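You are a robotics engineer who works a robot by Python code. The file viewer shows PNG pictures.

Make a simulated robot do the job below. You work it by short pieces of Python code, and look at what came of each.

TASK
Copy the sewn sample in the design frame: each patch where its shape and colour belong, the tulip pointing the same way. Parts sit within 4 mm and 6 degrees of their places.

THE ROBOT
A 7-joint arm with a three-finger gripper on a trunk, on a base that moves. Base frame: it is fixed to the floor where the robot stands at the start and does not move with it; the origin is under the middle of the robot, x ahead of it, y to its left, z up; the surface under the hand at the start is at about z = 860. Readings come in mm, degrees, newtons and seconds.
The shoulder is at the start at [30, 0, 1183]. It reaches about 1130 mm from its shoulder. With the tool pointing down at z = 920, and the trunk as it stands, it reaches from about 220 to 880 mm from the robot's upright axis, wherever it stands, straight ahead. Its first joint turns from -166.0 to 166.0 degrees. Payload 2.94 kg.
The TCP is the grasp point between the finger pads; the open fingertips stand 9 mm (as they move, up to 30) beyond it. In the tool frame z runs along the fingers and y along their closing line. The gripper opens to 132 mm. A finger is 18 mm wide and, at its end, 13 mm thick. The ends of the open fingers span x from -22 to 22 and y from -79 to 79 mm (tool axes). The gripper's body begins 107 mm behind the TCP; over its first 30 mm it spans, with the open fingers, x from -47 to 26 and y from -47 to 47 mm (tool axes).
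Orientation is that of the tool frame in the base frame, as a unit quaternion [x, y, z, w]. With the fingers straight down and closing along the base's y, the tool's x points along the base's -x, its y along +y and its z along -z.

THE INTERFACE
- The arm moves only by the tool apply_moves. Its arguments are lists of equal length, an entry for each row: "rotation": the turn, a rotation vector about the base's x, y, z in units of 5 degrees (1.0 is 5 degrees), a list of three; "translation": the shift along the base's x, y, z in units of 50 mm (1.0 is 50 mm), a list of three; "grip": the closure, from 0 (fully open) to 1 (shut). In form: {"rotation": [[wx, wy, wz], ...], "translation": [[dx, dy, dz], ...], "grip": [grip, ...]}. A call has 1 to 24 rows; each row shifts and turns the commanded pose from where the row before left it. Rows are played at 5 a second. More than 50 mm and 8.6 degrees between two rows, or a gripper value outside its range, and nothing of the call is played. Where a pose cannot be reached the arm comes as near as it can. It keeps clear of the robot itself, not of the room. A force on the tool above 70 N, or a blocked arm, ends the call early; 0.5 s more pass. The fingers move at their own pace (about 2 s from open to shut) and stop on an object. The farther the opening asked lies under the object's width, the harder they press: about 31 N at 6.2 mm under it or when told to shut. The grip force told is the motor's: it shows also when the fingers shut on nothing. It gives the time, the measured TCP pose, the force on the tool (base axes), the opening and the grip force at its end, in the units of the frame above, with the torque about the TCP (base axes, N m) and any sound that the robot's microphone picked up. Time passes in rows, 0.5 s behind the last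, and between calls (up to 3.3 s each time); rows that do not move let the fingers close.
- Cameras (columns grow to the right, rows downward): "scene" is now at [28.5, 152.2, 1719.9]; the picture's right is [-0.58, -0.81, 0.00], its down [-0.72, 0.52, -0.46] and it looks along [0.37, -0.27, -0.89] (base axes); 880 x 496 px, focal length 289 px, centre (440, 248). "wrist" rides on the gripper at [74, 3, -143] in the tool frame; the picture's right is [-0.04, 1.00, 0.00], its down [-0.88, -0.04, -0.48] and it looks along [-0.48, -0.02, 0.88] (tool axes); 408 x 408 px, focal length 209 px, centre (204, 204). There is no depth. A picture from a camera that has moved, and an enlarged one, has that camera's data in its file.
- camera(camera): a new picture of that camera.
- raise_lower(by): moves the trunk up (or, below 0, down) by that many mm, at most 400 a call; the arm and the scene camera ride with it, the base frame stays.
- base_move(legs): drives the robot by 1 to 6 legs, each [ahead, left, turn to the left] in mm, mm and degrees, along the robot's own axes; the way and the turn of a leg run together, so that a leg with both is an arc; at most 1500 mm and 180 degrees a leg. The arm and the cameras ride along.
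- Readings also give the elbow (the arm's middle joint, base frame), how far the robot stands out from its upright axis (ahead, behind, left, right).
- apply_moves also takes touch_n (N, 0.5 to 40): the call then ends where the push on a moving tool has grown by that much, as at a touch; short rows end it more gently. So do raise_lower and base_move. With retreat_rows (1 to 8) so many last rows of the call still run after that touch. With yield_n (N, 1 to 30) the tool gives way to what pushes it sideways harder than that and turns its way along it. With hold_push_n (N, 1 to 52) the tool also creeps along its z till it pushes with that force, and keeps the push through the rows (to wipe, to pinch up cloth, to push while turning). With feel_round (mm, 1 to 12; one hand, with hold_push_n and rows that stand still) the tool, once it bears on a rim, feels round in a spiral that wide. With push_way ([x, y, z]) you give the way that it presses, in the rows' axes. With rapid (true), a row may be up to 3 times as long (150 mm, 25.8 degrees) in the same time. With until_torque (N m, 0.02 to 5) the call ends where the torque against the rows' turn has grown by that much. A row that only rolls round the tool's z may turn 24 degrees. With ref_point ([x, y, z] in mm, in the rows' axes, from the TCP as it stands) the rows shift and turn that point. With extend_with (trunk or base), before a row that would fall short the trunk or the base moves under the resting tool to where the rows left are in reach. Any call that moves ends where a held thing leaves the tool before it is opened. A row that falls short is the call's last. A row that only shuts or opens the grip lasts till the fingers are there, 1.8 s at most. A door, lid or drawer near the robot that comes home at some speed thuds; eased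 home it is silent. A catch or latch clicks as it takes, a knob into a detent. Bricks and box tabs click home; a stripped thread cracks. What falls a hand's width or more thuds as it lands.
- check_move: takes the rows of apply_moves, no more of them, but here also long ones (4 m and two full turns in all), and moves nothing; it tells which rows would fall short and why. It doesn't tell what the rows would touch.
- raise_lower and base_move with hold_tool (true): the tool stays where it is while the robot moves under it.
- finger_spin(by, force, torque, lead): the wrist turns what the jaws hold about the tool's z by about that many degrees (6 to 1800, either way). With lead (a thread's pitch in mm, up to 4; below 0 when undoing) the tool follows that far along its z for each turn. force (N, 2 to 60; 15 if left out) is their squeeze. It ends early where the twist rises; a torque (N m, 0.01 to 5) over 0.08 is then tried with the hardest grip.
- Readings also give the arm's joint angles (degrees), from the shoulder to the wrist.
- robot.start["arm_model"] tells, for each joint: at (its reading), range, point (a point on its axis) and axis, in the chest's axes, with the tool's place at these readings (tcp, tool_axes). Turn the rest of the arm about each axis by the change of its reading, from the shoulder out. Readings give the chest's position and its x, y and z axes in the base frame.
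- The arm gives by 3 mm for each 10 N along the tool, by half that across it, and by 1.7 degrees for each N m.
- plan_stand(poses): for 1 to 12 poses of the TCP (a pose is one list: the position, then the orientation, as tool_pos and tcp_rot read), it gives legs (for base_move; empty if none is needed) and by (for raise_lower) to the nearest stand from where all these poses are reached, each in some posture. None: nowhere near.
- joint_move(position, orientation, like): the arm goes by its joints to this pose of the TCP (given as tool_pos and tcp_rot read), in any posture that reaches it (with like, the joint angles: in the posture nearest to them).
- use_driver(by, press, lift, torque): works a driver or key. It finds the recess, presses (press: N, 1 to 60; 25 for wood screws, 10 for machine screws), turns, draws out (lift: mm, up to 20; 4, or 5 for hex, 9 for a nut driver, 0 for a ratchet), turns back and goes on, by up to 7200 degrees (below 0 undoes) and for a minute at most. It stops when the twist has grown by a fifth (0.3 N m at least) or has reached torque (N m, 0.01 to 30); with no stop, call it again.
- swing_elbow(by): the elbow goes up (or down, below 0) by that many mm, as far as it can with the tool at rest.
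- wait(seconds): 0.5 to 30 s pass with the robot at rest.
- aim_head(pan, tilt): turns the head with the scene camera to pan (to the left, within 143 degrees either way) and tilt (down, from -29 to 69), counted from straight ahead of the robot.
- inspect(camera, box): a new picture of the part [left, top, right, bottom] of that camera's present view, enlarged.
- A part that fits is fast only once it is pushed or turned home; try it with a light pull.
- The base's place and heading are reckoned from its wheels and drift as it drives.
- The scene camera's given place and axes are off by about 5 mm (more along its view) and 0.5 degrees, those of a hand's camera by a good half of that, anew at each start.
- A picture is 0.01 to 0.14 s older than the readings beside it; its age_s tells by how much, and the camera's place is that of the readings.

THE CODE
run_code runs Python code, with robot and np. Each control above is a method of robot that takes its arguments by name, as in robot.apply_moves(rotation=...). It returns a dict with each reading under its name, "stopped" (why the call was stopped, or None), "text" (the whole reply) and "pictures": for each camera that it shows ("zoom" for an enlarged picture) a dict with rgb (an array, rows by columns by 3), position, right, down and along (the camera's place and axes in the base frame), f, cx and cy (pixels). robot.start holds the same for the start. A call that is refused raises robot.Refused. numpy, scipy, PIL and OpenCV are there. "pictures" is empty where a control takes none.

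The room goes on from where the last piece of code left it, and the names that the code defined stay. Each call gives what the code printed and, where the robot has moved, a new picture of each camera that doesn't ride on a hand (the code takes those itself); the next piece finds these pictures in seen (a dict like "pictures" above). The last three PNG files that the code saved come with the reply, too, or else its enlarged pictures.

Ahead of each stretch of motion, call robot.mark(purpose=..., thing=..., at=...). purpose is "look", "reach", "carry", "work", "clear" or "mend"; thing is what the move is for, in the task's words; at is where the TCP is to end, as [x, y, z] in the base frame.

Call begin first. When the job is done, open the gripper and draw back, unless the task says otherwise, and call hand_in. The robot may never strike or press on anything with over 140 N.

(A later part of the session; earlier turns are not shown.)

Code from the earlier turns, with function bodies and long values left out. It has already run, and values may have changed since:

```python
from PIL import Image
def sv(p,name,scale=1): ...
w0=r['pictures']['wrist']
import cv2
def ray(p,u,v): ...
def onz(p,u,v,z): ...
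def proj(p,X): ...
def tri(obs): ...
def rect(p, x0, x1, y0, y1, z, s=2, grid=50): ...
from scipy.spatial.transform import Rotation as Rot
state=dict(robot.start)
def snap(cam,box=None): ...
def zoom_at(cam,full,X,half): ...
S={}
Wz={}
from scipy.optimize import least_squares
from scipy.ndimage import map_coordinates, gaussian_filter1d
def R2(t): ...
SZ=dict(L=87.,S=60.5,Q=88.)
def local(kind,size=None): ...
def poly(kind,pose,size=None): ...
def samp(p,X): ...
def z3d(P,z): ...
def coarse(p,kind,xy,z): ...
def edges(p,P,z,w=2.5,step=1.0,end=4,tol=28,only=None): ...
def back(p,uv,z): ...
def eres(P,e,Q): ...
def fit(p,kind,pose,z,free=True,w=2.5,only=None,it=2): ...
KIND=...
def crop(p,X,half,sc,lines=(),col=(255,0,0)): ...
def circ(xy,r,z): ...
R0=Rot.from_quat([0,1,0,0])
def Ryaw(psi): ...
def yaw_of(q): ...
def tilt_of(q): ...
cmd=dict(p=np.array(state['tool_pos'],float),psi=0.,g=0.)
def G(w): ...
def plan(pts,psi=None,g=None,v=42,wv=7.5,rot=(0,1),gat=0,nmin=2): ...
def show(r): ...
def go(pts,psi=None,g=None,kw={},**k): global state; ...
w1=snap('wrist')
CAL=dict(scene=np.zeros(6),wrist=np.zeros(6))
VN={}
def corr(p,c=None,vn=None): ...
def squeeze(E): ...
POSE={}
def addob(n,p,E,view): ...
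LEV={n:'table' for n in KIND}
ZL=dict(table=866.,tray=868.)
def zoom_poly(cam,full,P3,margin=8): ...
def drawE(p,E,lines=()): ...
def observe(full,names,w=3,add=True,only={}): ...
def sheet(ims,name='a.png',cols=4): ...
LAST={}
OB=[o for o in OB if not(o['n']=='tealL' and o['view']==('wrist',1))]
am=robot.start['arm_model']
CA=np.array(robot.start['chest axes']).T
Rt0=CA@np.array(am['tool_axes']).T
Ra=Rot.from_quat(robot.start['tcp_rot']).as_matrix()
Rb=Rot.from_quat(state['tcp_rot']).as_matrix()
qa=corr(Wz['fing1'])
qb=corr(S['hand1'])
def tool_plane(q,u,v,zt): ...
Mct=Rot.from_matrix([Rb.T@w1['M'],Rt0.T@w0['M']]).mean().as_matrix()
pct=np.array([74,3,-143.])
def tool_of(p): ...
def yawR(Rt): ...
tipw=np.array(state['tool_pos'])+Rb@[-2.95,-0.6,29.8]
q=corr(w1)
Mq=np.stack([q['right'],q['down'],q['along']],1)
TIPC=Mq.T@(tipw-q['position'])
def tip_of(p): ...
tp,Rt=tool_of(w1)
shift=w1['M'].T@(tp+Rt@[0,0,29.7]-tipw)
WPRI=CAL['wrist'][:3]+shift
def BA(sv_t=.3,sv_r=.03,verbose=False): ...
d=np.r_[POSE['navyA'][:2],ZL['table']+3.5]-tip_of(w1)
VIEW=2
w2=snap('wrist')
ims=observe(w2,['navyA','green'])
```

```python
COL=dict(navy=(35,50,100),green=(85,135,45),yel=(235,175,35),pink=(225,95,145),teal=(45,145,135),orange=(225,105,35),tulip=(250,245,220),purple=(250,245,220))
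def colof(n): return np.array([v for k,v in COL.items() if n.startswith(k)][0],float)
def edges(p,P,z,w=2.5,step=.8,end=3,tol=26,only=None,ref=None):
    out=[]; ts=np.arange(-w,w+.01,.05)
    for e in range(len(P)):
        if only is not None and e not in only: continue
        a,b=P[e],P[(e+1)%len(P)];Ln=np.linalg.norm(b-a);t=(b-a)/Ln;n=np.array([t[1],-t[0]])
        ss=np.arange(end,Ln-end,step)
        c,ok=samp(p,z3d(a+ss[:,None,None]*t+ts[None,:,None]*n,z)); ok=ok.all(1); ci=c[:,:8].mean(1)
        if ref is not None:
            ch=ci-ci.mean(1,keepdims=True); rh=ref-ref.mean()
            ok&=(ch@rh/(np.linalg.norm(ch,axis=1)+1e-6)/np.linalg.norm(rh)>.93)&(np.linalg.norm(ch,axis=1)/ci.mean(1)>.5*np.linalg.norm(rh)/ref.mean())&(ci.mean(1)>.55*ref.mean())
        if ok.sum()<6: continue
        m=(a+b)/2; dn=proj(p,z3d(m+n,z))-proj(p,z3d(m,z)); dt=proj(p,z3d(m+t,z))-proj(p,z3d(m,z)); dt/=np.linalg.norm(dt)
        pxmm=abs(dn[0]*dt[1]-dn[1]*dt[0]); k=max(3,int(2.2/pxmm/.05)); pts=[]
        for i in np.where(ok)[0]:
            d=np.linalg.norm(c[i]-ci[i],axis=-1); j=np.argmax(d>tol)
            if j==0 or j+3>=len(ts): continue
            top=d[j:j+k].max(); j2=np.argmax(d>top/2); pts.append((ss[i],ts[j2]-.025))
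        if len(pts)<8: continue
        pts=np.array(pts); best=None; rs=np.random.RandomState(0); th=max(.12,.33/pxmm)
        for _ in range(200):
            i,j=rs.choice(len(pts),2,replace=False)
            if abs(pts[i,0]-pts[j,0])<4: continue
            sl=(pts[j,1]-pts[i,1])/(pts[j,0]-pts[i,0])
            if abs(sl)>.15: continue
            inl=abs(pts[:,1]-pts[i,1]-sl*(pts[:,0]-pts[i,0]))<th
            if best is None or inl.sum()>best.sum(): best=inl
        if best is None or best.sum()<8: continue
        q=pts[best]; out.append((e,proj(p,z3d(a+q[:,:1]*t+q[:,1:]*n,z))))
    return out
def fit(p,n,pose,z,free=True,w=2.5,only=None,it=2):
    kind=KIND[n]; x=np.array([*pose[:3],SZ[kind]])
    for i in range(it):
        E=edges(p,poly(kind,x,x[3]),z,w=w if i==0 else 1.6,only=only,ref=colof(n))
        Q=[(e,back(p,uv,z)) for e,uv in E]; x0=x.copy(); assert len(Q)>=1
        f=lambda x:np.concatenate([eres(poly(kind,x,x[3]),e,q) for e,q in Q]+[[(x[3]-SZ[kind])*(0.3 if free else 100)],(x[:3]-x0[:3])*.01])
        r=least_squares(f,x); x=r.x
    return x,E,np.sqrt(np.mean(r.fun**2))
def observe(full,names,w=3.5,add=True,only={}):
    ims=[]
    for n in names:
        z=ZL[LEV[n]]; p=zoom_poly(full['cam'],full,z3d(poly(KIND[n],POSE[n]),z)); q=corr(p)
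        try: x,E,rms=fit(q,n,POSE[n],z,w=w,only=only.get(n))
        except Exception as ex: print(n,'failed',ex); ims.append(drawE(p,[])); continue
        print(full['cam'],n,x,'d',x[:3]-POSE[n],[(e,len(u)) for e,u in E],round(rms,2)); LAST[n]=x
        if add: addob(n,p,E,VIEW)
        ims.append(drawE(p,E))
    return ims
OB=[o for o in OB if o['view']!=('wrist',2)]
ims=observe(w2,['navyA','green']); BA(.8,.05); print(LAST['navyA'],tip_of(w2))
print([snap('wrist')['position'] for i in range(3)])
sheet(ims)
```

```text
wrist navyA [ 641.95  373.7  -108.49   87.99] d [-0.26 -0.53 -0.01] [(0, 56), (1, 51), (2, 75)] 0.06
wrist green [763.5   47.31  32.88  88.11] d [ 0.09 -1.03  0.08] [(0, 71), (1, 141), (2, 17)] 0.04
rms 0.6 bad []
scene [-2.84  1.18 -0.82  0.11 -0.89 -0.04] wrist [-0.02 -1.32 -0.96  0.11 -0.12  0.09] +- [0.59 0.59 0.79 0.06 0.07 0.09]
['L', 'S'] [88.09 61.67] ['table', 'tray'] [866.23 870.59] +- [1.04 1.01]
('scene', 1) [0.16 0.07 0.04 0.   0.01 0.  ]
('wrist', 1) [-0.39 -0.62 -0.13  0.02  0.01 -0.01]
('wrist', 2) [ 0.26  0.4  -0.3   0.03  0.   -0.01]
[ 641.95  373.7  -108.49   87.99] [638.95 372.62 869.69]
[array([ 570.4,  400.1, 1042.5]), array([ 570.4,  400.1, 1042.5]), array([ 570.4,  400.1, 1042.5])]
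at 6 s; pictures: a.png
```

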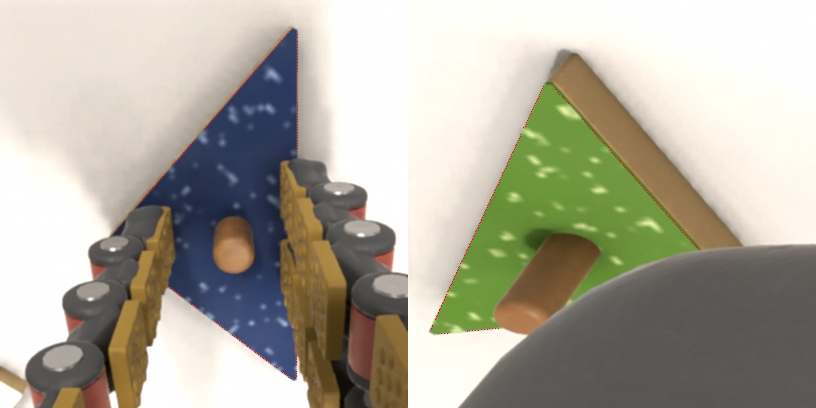

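```python
def grip_move(d,g,nstill=1,n=2):
    global state
    d=np.array(d,float)
    r=robot.apply_moves(translation=[(d/50/n).tolist()]*n+[[0,0,0]]*nstill,rotation=[[0,0,0]]*(n+nstill),grip=[g]*(n+nstill)); state=r
    cmd['p']=cmd['p']+d; cmd['g']=g; show(r); return r
grip_move([2.8,1.0,0],G(6.5),nstill=2,n=1)
w3=snap('wrist'); ims=observe(w3,['navyA','green'],add=False); print(tip_of(w3))
s3=snap('scene'); p=zoom_at('scene',s3,[642,374,890],41); sv(p,'b.png',1.5)
sheet(ims)
```

```text
stop None | t 7.2 pos [640.7, 374.5, 898.9] cmd [641.68 374.34 897.56] yaw -19.11/-19.00 tilt [-0.25 -0.07] F [-0.2, -0.6, -0.2] T [-0.05, -0.02, 0.01] w 10.7 ff 9.6 J [-31.4, 42.6, 20.7, 67.4, -0.1, 49.2, 50.6]
wrist navyA [ 643.53  374.49 -108.4    88.76] d [1.5  0.28 0.06] [(0, 28), (1, 44), (2, 89)] 0.03
wrist green [765.46  45.07  32.9   88.63] d [ 2.11 -3.23  0.06] [(0, 76), (1, 139), (2, 18)] 0.04
[642.91 374.06 870.82]
at 7 s; pictures: scene, b.png, a.png
```

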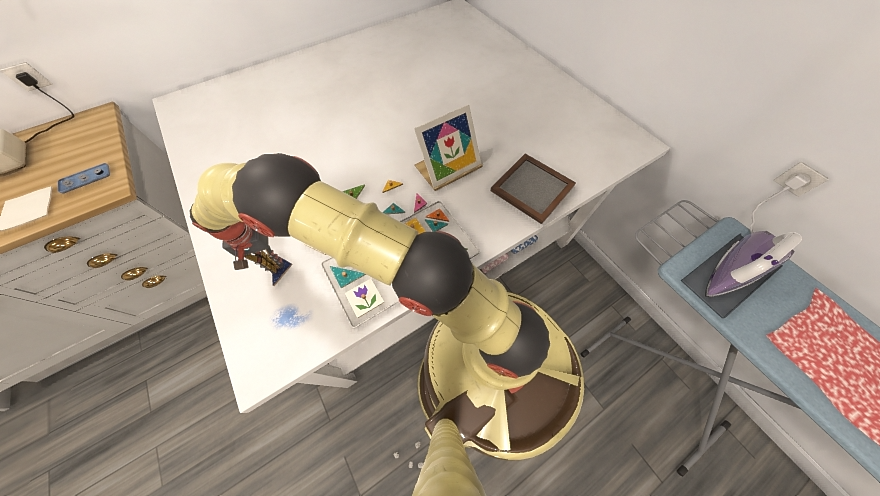

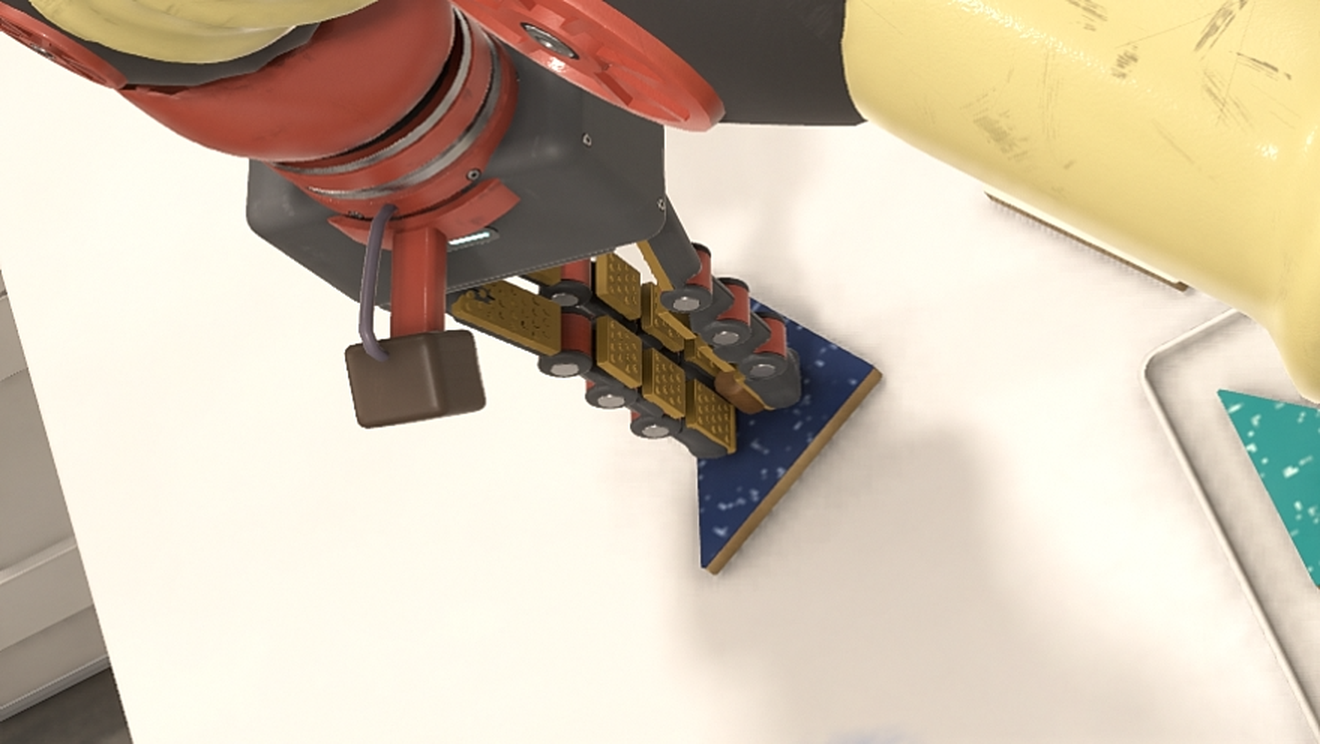

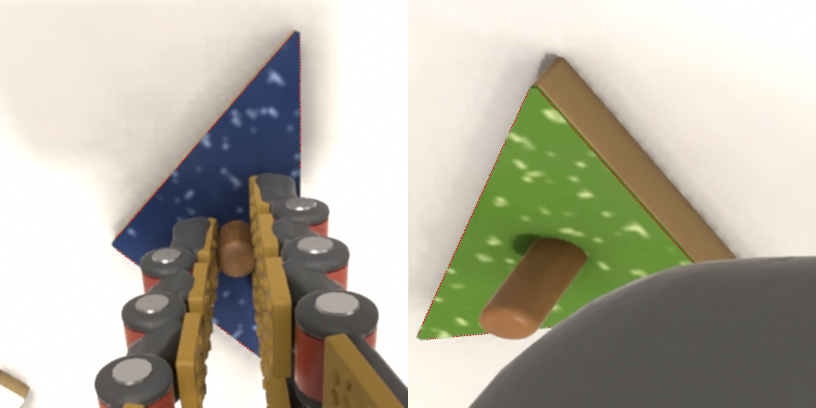

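```python
pf=S['frame1']; qf=corr(pf)
def c2uv(u,v): return proj(pf,[560-v/3,-360-u/3,876])
qw=corr(Wz['frame'])
B=onz(qw,(1367-800)*.51,433*.51,860); o,d=ray(qw,(1297-800)*.51,463*.51); t=((B-o)[:2]@d[:2])/(d[:2]@d[:2]); print('wrist bottom',B,'top',o+t*d)
B=onz(qf,*c2uv(76,289),860); o,d=ray(qf,*c2uv(115,255)); t=((B-o)[:2]@d[:2])/(d[:2]@d[:2]); print('scene bottom',B,'top',o+t*d)
zr=879
Co=np.array([onz(qf,*c2uv(*k),zr)[:2] for k in [(115,255),(268,912),(934,759),(777,103)]]); print(Co,Co.mean(0),np.linalg.norm(Co-np.roll(Co,1,0),axis=1))
Ci=np.array([onz(qf,*c2uv(*k),zr)[:2] for k in [(186,299),(311,838),(861,715),(733,174)]]); print(Ci,Ci.mean(0),np.linalg.norm(Ci-np.roll(Ci,1,0),axis=1))
u=(Co[0]-Co[1])+(Co[3]-Co[2]); phi=np.degrees(np.arctan2(u[1],u[0])); print(phi)
# depth of the felt from the right inner wall
nR=R2(phi)@[0,-1]
for nm,k in [('chamfer top',(795,440)),('chamfer bottom',(784,440)),('wall foot',(768,440))]:
    o,d=ray(qf,*c2uv(*k)); print(nm,[(h,round((o+d*((h-(o[:2]-Co.mean(0))@nR)/(d[:2]@nR)))[2],1)) for h in (90,91,92,93)])
KIND['frame']='F';LEV['frame']='rim';ZL['rim']=zr;SZ['F']=224.;POSE['frame']=np.r_[Co.mean(0),phi]
Image.fromarray(np.hstack([crop(qf,[*Ci[2],876],60,7),crop(qf,[*Ci[3],876],60,7)])).save('a.png')
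```

```text
wrist bottom [ 483.74 -379.25  860.  ] top [ 484.18 -379.12  880.45]
scene bottom [ 484.12 -379.88  860.  ] top [ 484.5  -379.56  880.85]
[[ 485.5  -380.75]
 [ 267.25 -431.35]
 [ 318.97 -649.55]
 [ 536.6  -598.41]] [ 402.08 -515.01] [223.58 224.04 224.25 223.56]
[[ 470.89 -404.16]
 [ 291.86 -445.44]
 [ 333.44 -625.7 ]
 [ 512.94 -583.96]] [ 402.28 -514.82] [184.65 183.73 184.99 184.29]
13.13811394368982
chamfer top [(90, np.float64(881.0)), (91, np.float64(880.0)), (92, np.float64(879.0)), (93, np.float64(878.0))]
chamfer bottom [(90, np.float64(877.4)), (91, np.float64(876.4)), (92, np.float64(875.4)), (93, np.float64(874.4))]
wall foot [(90, np.float64(872.2)), (91, np.float64(871.2)), (92, np.float64(870.2)), (93, np.float64(869.2))]
at 7 s; pictures: a.png
```

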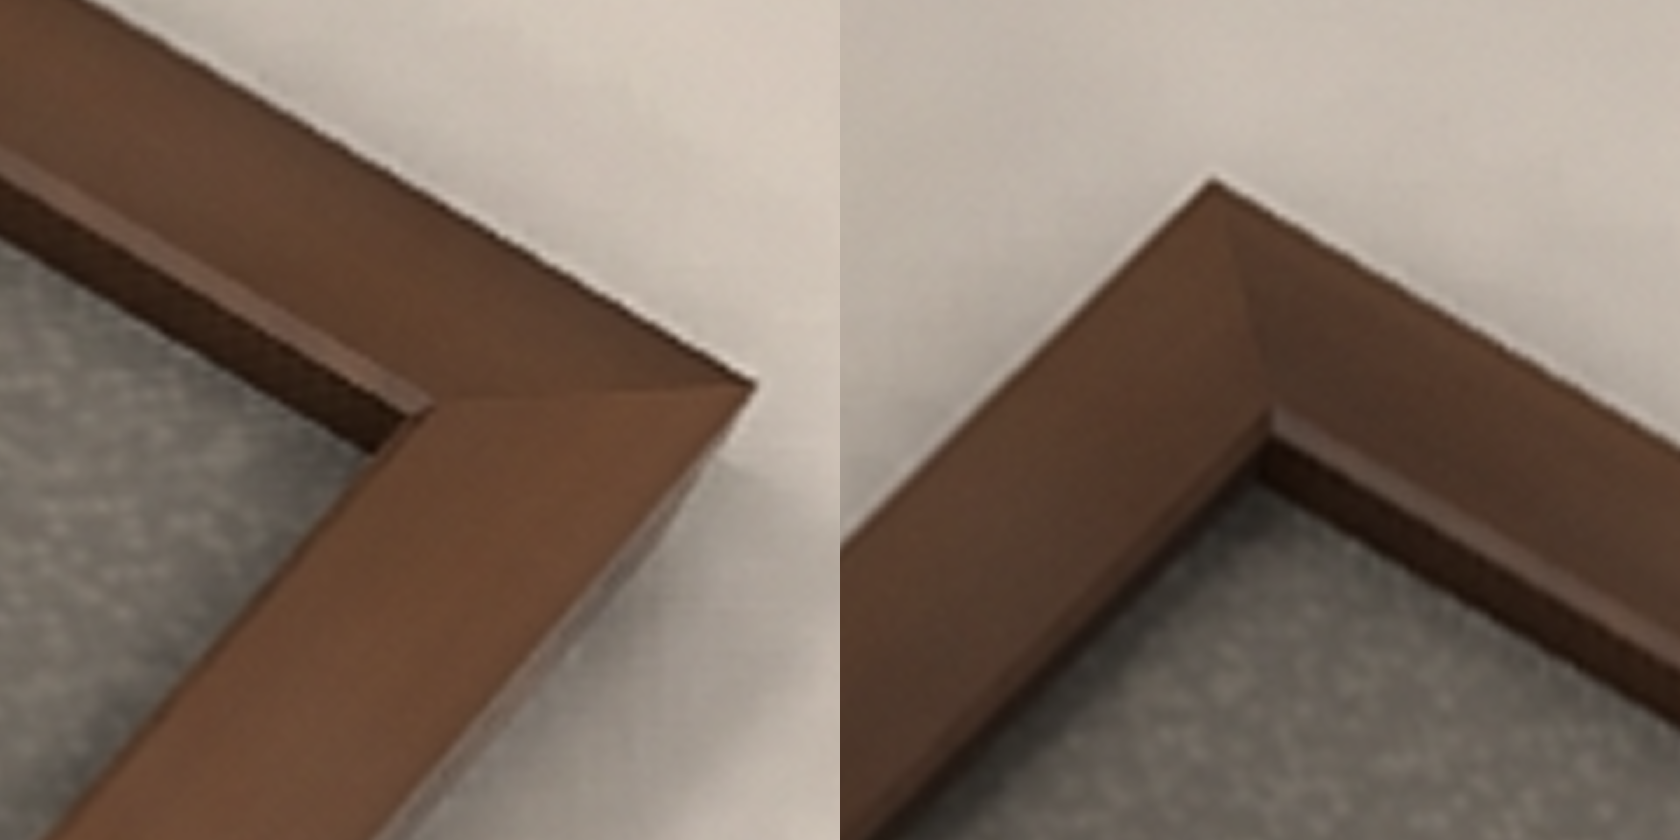

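```python
ZL['rim']=880.;POSE['frame']=np.array([401.8,-514.3,13.1])
def F2W(l,fp=None):
    fp=POSE['frame'] if fp is None else fp; return fp[:2]+R2(fp[2])@np.array(l,float)
def W2F(x,fp=None):
    fp=POSE['frame'] if fp is None else fp; return np.r_[R2(-fp[2])@(np.array(x[:2])-fp[:2]),wrap(x[2]-fp[2])]
def wrap(a): return (a+180)%360-180
T=F2W([57,-57]); psi=-19+(13.1-45+108.45); p0=cmd['p']
pts=[(p0[0],p0[1],975),(500,60,1000),(440,-250,1000),(T[0],T[1],985),(T[0],T[1],931)]
rows,P,Y=plan(pts,psi,v=49,rot=(.1,.92)); print(len(P),P[:4],P[-4:]); print(robot.check_move(**{k:v[:24] for k,v in rows.items()})['text'])
```

```text
25 [[641.68 374.34 897.56]
 [641.26 373.39 909.21]
 [634.66 358.77 939.88]
 [618.55 323.02 964.86]] [[ 463.4  -487.47  982.61]
 [ 467.72 -531.35  967.32]
 [ 470.05 -554.98  942.49]
 [ 470.24 -556.9   931.  ]]
every row is in reach
at 7 s; pictures: scene
```

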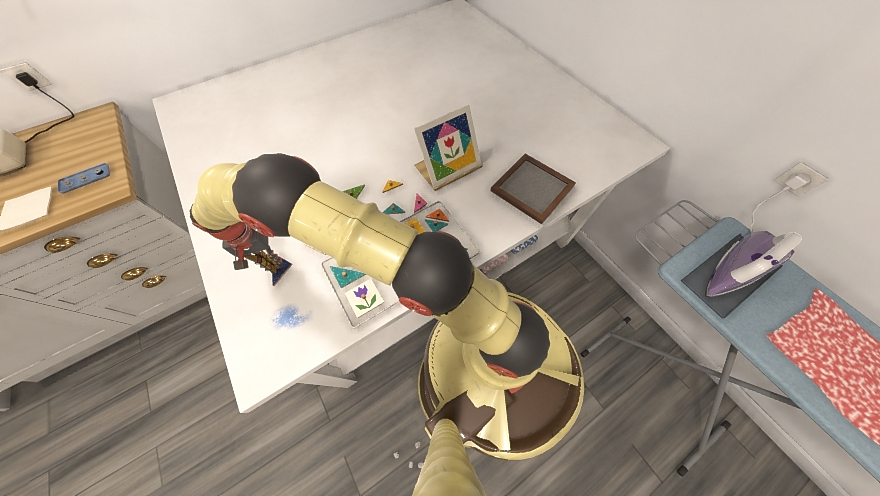

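```python
pts=[(p0[0],p0[1],965),(530,60,985),(460,-250,985),(T[0],T[1],975),(T[0],T[1],933)]
rows,P,Y=plan(pts,psi,v=49.8,rot=(.1,.92)); print(len(P))
robot.mark(purpose='carry',thing='large navy triangle patch to the top right corner of the design frame',at=[*F2W([60.5,-60.5]),910])
r=go(pts,psi,v=49.8,rot=(.1,.92))
VIEW=4; w4=snap('wrist'); print(tip_of(w4))
im=crop(corr(w4),w4['position']+corr(w4)['along']*200,204,3,[z3d(poly('F',POSE['frame']),880)])
Image.fromarray(im).save('a.png')
```

```text
24
stop stopped in row 23: the held thing left the tool; the commanded pose is now the measured one | t 12.2 pos [469.6, -556.5, 935.1] cmd [ 469.6 -556.5  935.1] yaw 57.39/57.55 tilt [-0.01  0.26] F [-1.1, 0.1, 1.4] T [0.05, -0.02, 0.01] w 4.6 ff 0.0 J [51.9, 38.8, 21.5, 68.1, 0.3, 51.5, -109.5]
clock: 12.2
tool_pos: [469.6, -556.5, 935.1]
tcp_rot: [-0.48, 0.877, 0.002, 0.001]
wrist_force: [-1.1, 0.1, 1.4]
wrist_torque: [0.05, -0.02, 0.01]
gripper_width: 4.6
finger_force: 0.0
joint angles: [51.9, 38.8, 21.5, 68.1, 0.3, 51.5, -109.5]
elbow: [253.0, -279.4, 1433.8]
joints allow a turn about the tool's z of: [280.0, -60.0]
trunk travel left (down, up): [-246.0, 294.0]
robot x, y, heading: [-0.1, 1.2, -0.1]
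stands out: [533.0, 270.0, 270.0, 642.0]
chest position: [4.4, -5.2, 1182.0]
chest axes: [[1.0, -0.0001, -0.0039], [0.0001, 1.0, 0.0034], [0.0039, -0.0034, 1.0]]
head pan, tilt: [-35.8, 62.7]
stopped in row 23: the held thing left the tool; the commanded pose is now the measured one
[ 469.8  -556.18  906.  ]
at 12 s; pictures: scene, a.png
```

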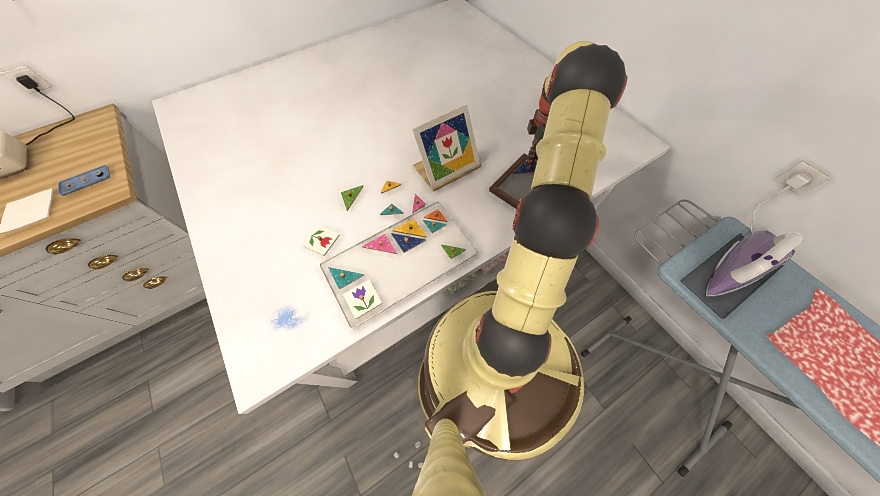

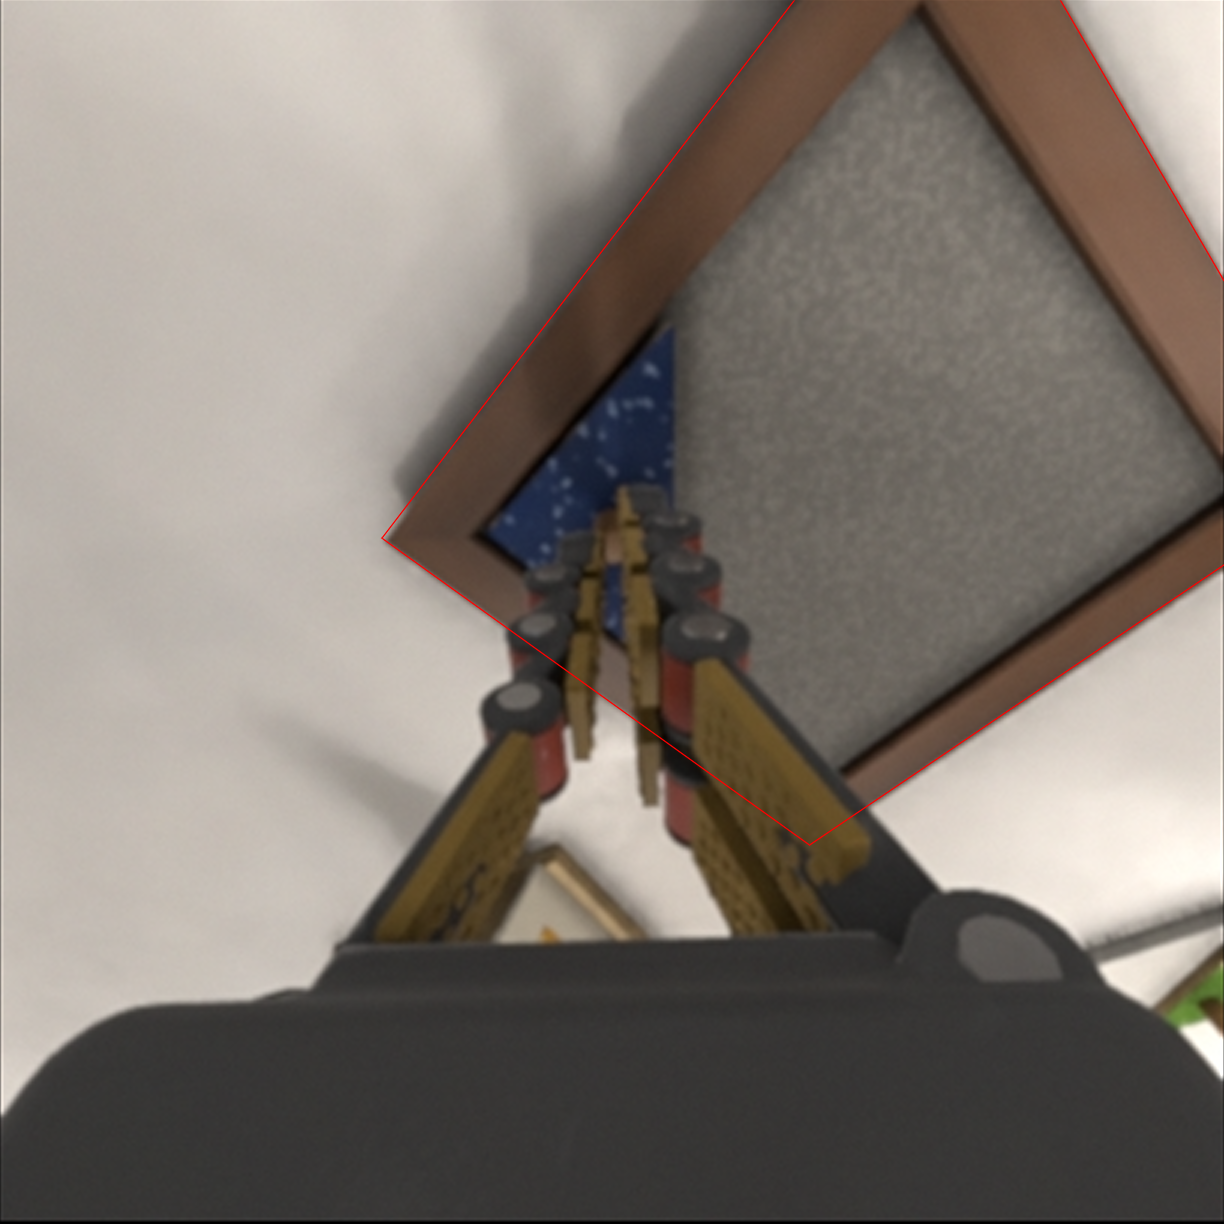

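```python
COL['frame']=(95,65,48)
def frame_obs(full,name='frame',w=4,sides=None):
    z=ZL['rim'];P=poly('F',POSE[name]);q0=corr(full);out=[];H,W=full['rgb'].shape[:2]
    for e in range(4):
        if sides is not None and e not in sides: continue
        if eres(P,e,q0['position'][None,:2])[0]>-6: continue
        L=P[e]+(P[(e+1)%4]-P[e])*np.linspace(0,1,60)[:,None]; uv=proj(q0,z3d(L,z))
        ok=(uv[:,0]>0)&(uv[:,0]<W)&(uv[:,1]>0)&(uv[:,1]<(325 if full['cam']=='wrist' else H))
        if ok.sum()<8: continue
        L=L[ok]; parts=np.array_split(L,2) if np.ptp(uv[ok],axis=0).max()>120 else [L]
        for l in parts:
            p=zoom_poly(full['cam'],full,z3d(l,z)); E=edges(corr(p),P,z,w=w,step=1.2,only=[e],ref=colof('frame'),tol=22)
            if E and len(E[0][1])>=12: out.append((p,E))
    return out
def frame_fit(fo,name='frame'):
    def f(x): return np.concatenate([eres(poly('F',x),e,back(corr(p),uv,x[3]))*wt for p,E in fo for e,uv,wt in squeeze(E)]+[(x-x0)*[.1,.1,.3,.12]])
    x0=np.r_[POSE[name],ZL['rim']]; r=least_squares(f,x0,loss='soft_l1',f_scale=.2); print('frame in view',r.x,'d',r.x-x0,'res',r.fun[:-4],[E[0][0] for p,E in fo]); return r.x
fo=frame_obs(w4); fx=frame_fit(fo)
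KIND['navyA2']='L';LEV['navyA2']='felt';ZL['felt']=878.;POSE['navyA2']=np.r_[F2W([58,-58]),13.1-45]
ims=observe(w4,['navyA2'],add=False,w=5); print(W2F(LAST['navyA2'],fx))
s4=snap('scene'); p=zoom_at('scene',s4,[450,-520,880],41); 
Image.fromarray(crop(corr(p),[440,-500,880],200,3,[z3d(poly('F',POSE['frame']),880)])).save('b.png')
sheet(ims+[drawE(p,E) for p,E in fo])
```

```text
frame in view [ 401.78 -513.55   12.99  881.21] d [-0.02  0.75 -0.11  1.21] res [-0.03 -0.01 -0.    0.05  0.04 -0.04  0.05 -0.04] [0, 0, 1, 3]
wrist navyA2 [ 470.82 -555.55  -32.6    90.07] d [-0.61  2.1  -0.7 ] [(0, 22), (1, 61), (2, 69)] 0.07
[ 57.84 -56.45 -45.59]
at 12 s; pictures: b.png, a.png
```

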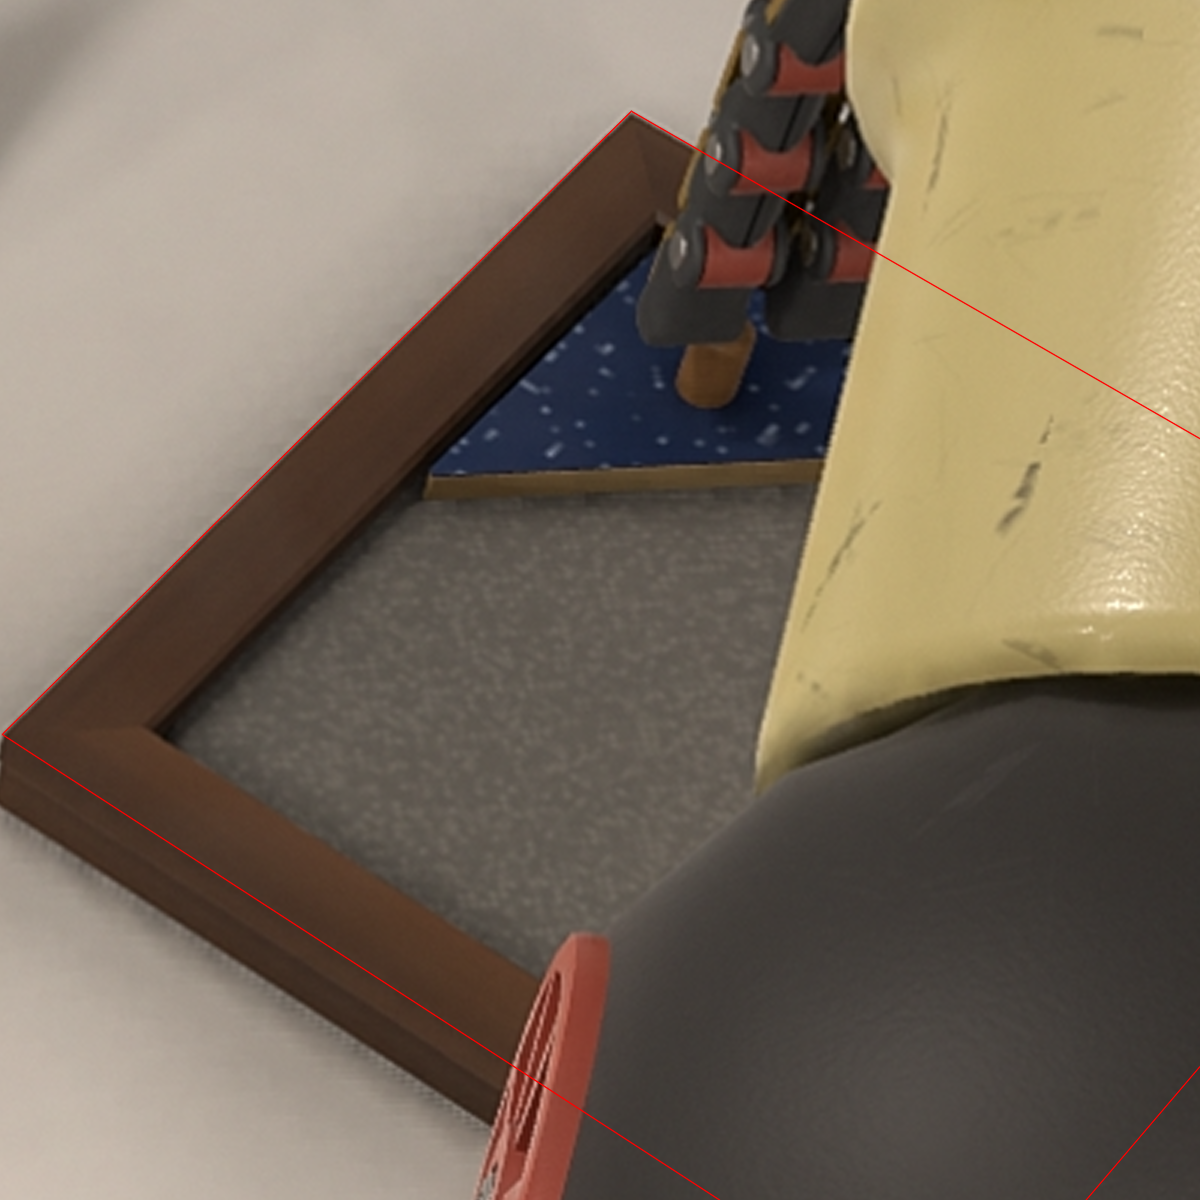

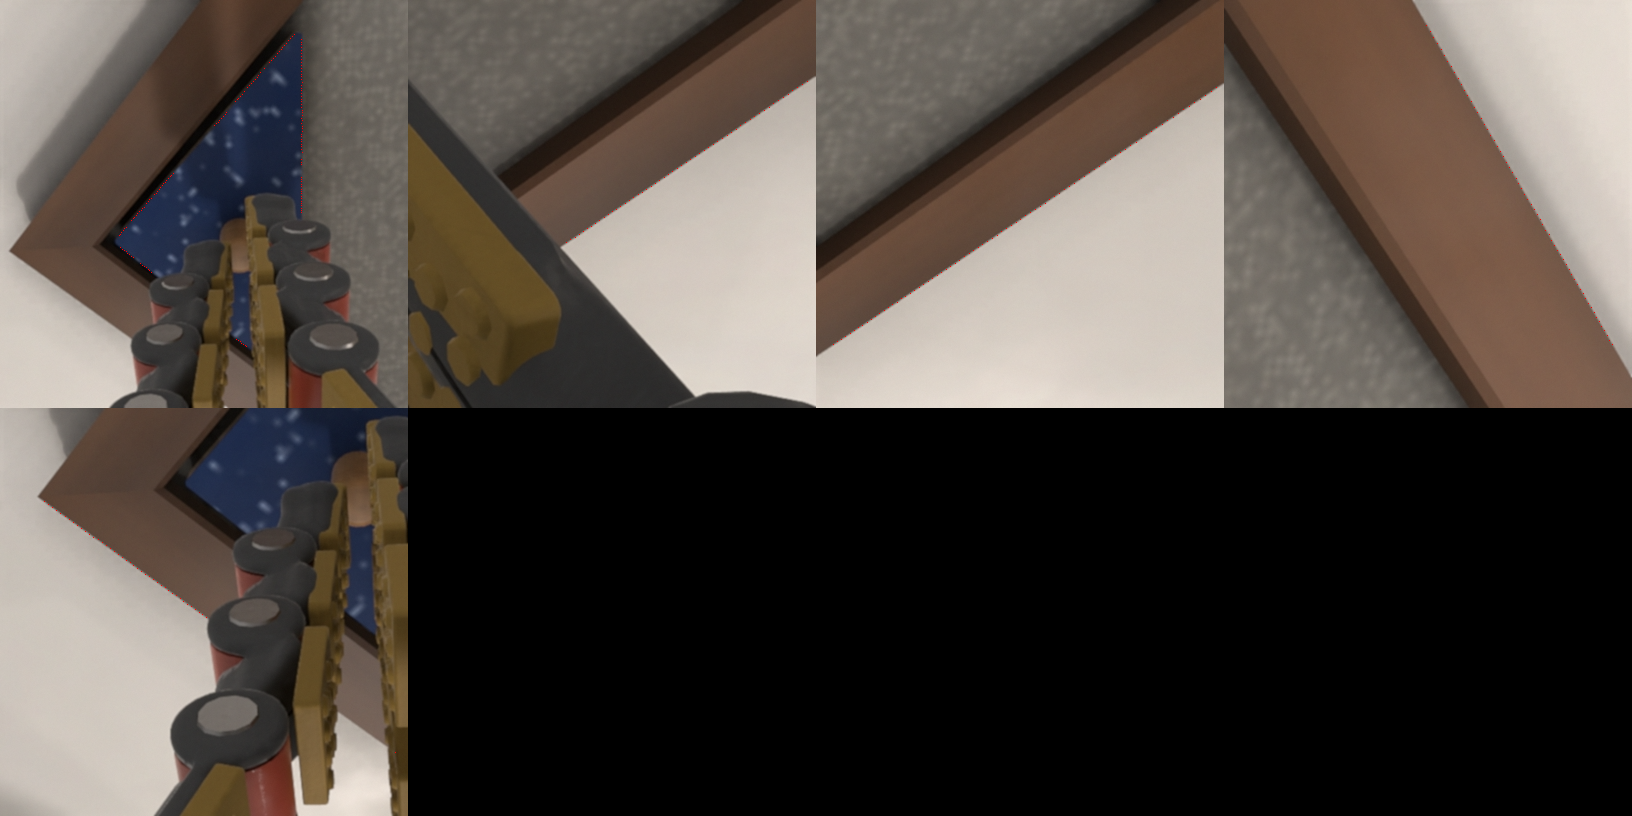

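```python
def gam(im,g=.55): return (255*(im/255.)**g).astype(np.uint8)
ps=p; qs=corr(ps)
pw=zoom_poly('wrist',w4,z3d(poly('L',POSE['navyA2']),878)); qw=corr(pw)
for z in (876,878,880,882,884):
    xs,Es,_=fit(qs,'navyA2',LAST['navyA2'],z,free=False,w=5); xw,Ew,_=fit(qw,'navyA2',LAST['navyA2'],z,w=4)
    print(z,'scene',W2F(xs),[(e,len(u)) for e,u in Es],'wrist',W2F(xw,fx),xw[3])
pc=zoom_at('wrist',corr(w4),[*F2W([88,-88]),878],34); pd=zoom_at('wrist',corr(w4),[*F2W([5,-88]),878],34); pe=zoom_at('wrist',corr(w4),[*F2W([-88,-88]),878],34)
Image.fromarray(np.hstack([gam(cv2.resize(k['rgb'],(600,600),interpolation=cv2.INTER_CUBIC)) for k in (pc,pd,pe)])).save('a.png')
Image.fromarray(gam(crop(qs,[*F2W([80,-20]),878],75,8))).save('b.png')
ims=observe(s4,['green','pinkS','tealB','greenS','yelL'],add=True)
```

```text
876 scene [ 58.38 -60.05 -45.75] [(0, 65), (1, 57)] wrist [ 58.38 -55.95 -45.55] 91.03884659728257
878 scene [ 57.67 -58.32 -45.74] [(0, 62), (1, 63)] wrist [ 57.81 -56.47 -45.57] 90.13609457922728
880 scene [ 56.96 -56.58 -45.75] [(0, 62), (1, 65)] wrist [ 57.24 -56.99 -45.56] 89.26189839783623
882 scene [ 56.25 -54.85 -45.74] [(0, 63), (1, 67)] wrist [ 56.66 -57.52 -45.56] 88.3705962250908
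884 scene [ 55.54 -53.11 -45.74] [(0, 63), (1, 65)] wrist [ 56.1  -58.01 -45.55] 87.48791096250758
scene green [763.07  48.07  32.79  88.37] d [-0.28 -0.23 -0.04] [(0, 96), (1, 134), (2, 96)] 0.09
scene pinkS [ 590.22 -134.37 -129.56   62.06] d [-0.03 -0.1  -0.  ] [(0, 61), (1, 89), (2, 70)] 0.08
scene tealB [ 476.11 -126.74  132.4    61.88] d [-0.07 -0.18  0.06] [(0, 57), (1, 78), (2, 56)] 0.08
scene greenS [ 360.23 -121.53  132.41   61.91] d [-0.06 -0.3   0.01] [(0, 56), (1, 83), (2, 57)] 0.08
scene yelL [512.24 -56.17 -47.64  87.97] d [ 0.02  0.09 -0.02] [(0, 92), (1, 135), (2, 84)] 0.08
at 12 s; pictures: a.png, b.png
```

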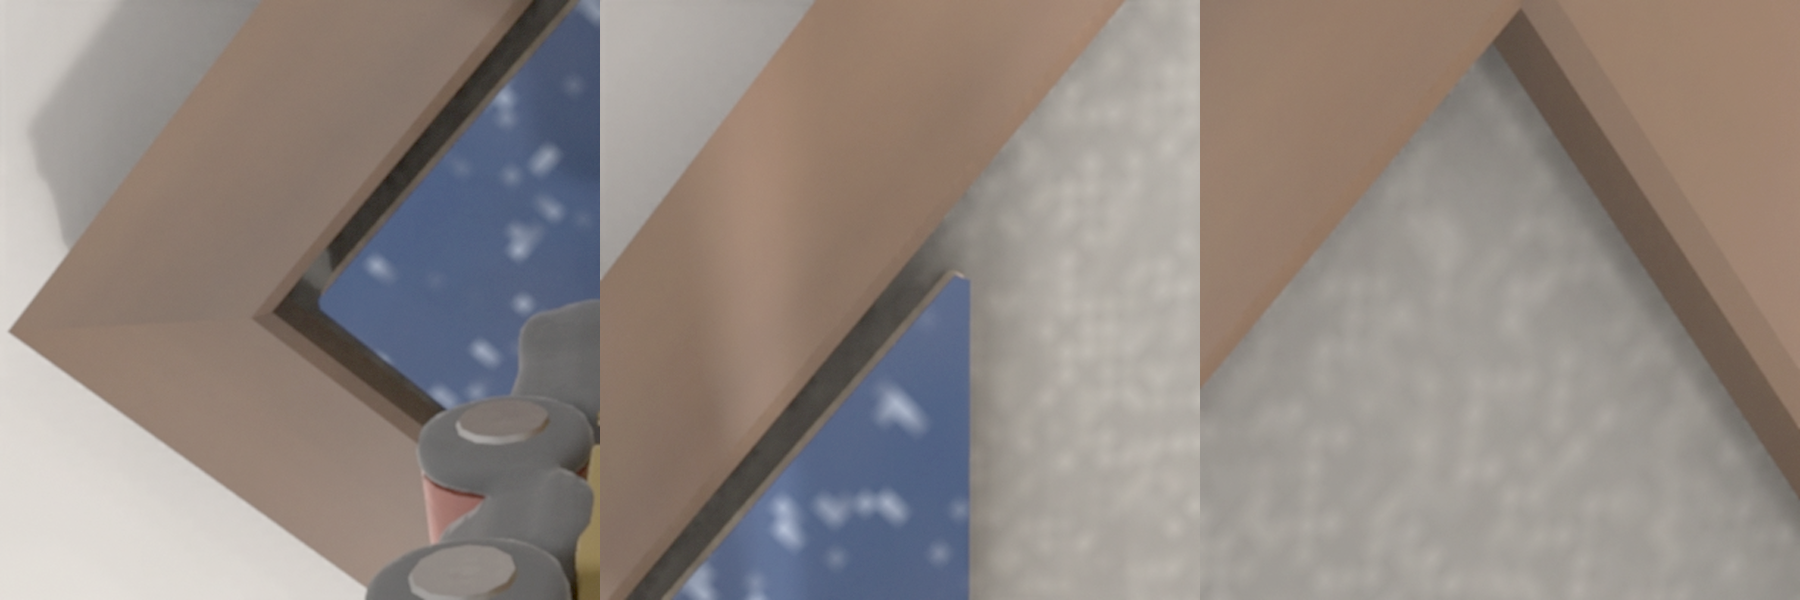

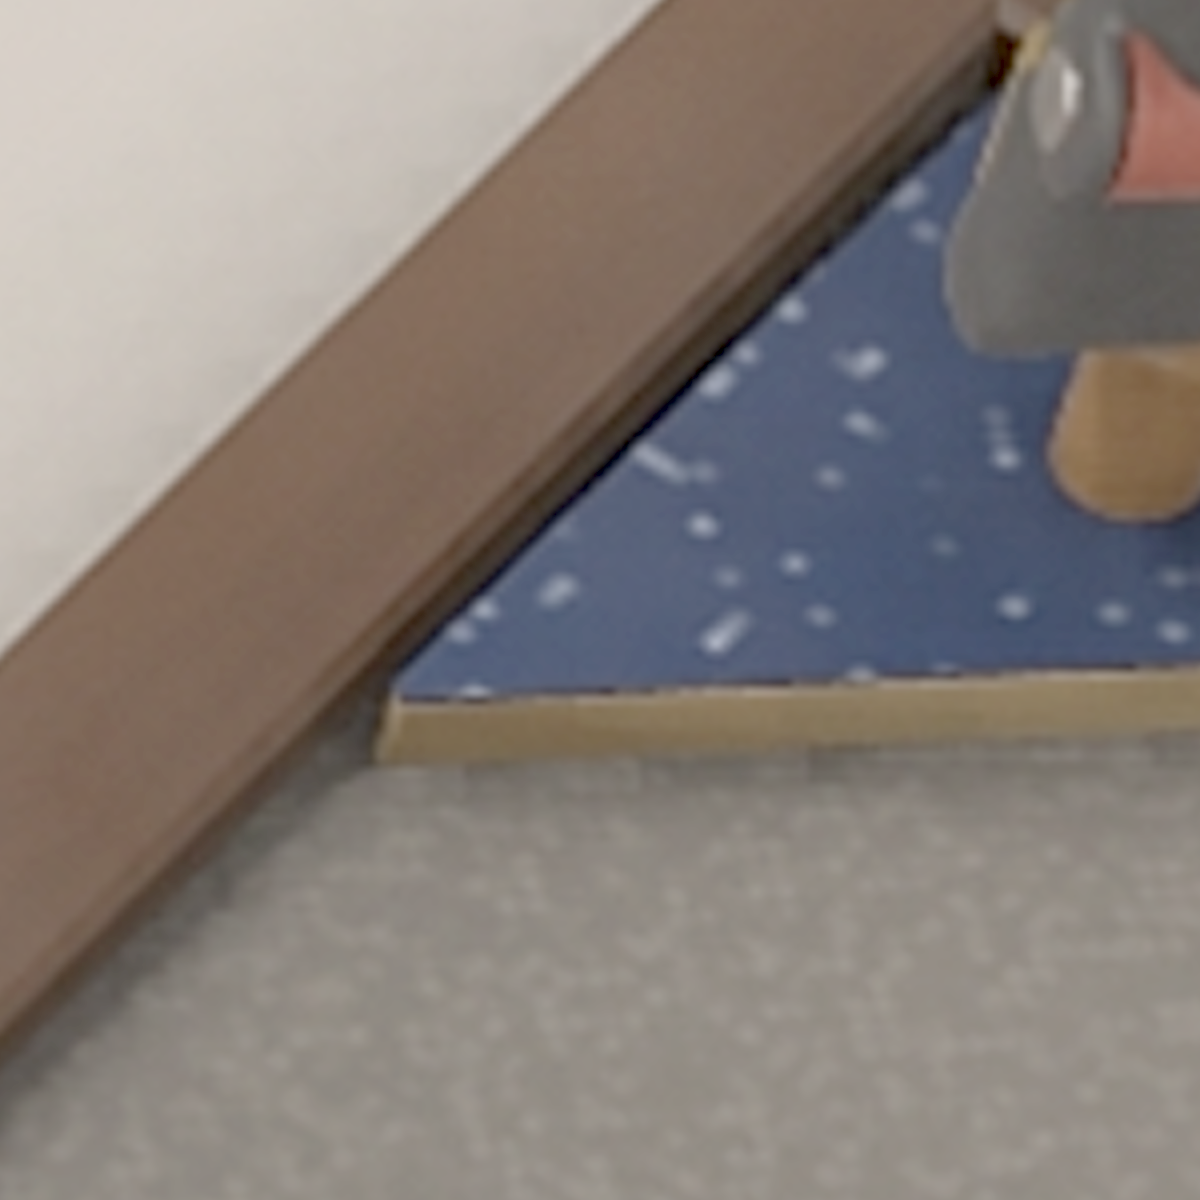

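```python
k=408/600
for nm,pp,uv,dz in [('outer',pc,(8,331),0),('chamf top',pc,(253,319),0),('chamf bot',pc,(274,313),-2.5),('chamf bot edge',pd,(300,268),-2.5),('BR chamf bot',pe,(322,8),-2.5),('BR foot',pe,(292,45),-6.5),('bottom foot',pe,(599,208+288),-6.5)]:
    print(nm,W2F(np.r_[onz(corr(pp),uv[0]*k,uv[1]*k,fx[3]+dz)[:2],0],fx)[:2])
COL['frame']=(85,62,48)
def frame_edges(p,P,z,e,w):
    # dark brown rim against the pale table: steepest rise in the blue channel
    a,b=P[e],P[(e+1)%4];Ln=np.linalg.norm(b-a);t=(b-a)/Ln;n=np.array([t[1],-t[0]]); ss=np.arange(3,Ln-3,1.2); ts=np.arange(-w,w+.01,.05)
    c,ok=samp(p,z3d(a+ss[:,None,None]*t+ts[None,:,None]*n,z)); ok=ok.all(1); ci=c[:,:8].mean(1); co=c[:,-8:].mean(1)
    ok&=(ci[:,0]>1.15*ci[:,2])&(ci[:,1]<1.55*ci[:,2])&(co[:,2]>ci[:,2]+25)&(co[:,0]<1.35*co[:,2])
    if ok.sum()<12: return []
    g=gaussian_filter1d(c[ok][...,2]+c[ok][...,1],4,axis=1,order=1); pts=np.stack([ss[ok],ts[g.argmax(1)]],1); best=None; rs=np.random.RandomState(0)
    for _ in range(200):
        i,j=rs.choice(len(pts),2,replace=False); sl=(pts[j,1]-pts[i,1])/(pts[j,0]-pts[i,0])
        if abs(sl)>.06: continue
        inl=abs(pts[:,1]-pts[i,1]-sl*(pts[:,0]-pts[i,0]))<(.15 if p['cam']=='wrist' else .3)
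        if best is None or inl.sum()>best.sum(): best=inl
    if best is None or best.sum()<12: return []
    q=pts[best]; return [(e,proj(p,z3d(a+q[:,:1]*t+q[:,1:]*n,z)))]
def frame_obs(full,name='frame',w=4.5,sides=None):
    z=ZL['rim'];P=poly('F',POSE[name]);q0=corr(full);out=[];H,W=full['rgb'].shape[:2]
    for e in range(4):
        if sides is not None and e not in sides: continue
        if eres(P,e,q0['position'][None,:2])[0]>-3: continue
        L=P[e]+(P[(e+1)%4]-P[e])*np.linspace(0,1,60)[:,None]; uv=proj(q0,z3d(L,z))
        ok=(uv[:,0]>0)&(uv[:,0]<W)&(uv[:,1]>0)&(uv[:,1]<(325 if full['cam']=='wrist' else H))
        if ok.sum()<6: continue
        L=L[ok]; parts=np.array_split(L,2) if np.ptp(uv[ok],axis=0).max()>120 else [L]
        for l in parts:
            p=zoom_poly(full['cam'],full,z3d(l,z)); E=frame_edges(corr(p),P,z,e,w)
            if E: out.append((p,E))
    return out
fo=frame_obs(w4)
for pp,E in fo: addob('frame',pp,E,4)
for pp,v,es in [(S['frame1'],1,(2,3)),(ps,4,(3,)),(Wz['frame'],0,(3,))]:
    for e in es:
        E=frame_edges(corr(pp),poly('F',POSE['frame']),880,e,3)
        if E: addob('frame',pp,E,v)
ZL['felt']=880.5;POSE['navyA2']=np.r_[F2W([56.8,-57.3]),13.1-45.6]
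observe(w4,['navyA2']);observe(s4,['navyA2'])
BA(.8,.05); fx=frame_fit(fo); print(POSE['frame'],W2F(POSE['navyA2']))
```

```text
outer [ 112.04 -111.39]
chamf top [ 92.11 -91.26]
chamf bot [ 91.05 -89.66]
chamf bot edge [  2.86 -90.31]
BR chamf bot [-90.89 -90.25]
BR foot [-89.71 -89.83]
bottom foot [-90.04 -43.21]
wrist navyA2 [ 470.23 -556.37  -32.54   89.02] d [ 0.13  0.86 -0.04] [(0, 23), (1, 62), (2, 57)] 0.06
scene navyA2 [ 469.75 -556.07  -32.67   88.09] d [-0.36  1.16 -0.17] [(0, 60), (1, 69)] 0.11
rms 0.58 bad []
scene [-1.96  1.75 -0.96  0.17 -0.94 -0.03] wrist [-0.08 -1.23 -0.88  0.06 -0.12  0.08] +- [0.57 0.58 0.78 0.04 0.05 0.07]
['F', 'L', 'S'] [222.74  88.18  61.74] ['felt', 'rim', 'table', 'tray'] [881.16 881.45 866.49 870.71] +- [1.01 0.97 0.95 0.93]
('scene', 4) [-0.17  0.31  0.09 -0.02 -0.01  0.01]
('wrist', 4) [ 0.07  0.22 -0.76  0.02 -0.02  0.  ]
frame in view [ 401.98 -513.69   13.13  882.17] d [-0.13 -0.24  0.    0.73] res [-0.1  -0.05 -0.01  0.09  0.03  0.03  0.04 -0.02 -0.02 -0.06  0.04  0.03] [0, 0, 1, 2, 2, 3]
[ 402.11 -513.45   13.13] [ 56.58 -57.3  -45.68]
at 12 s; pictures: 090_zoom.png, 091_zoom.png, 092_zoom.png
```

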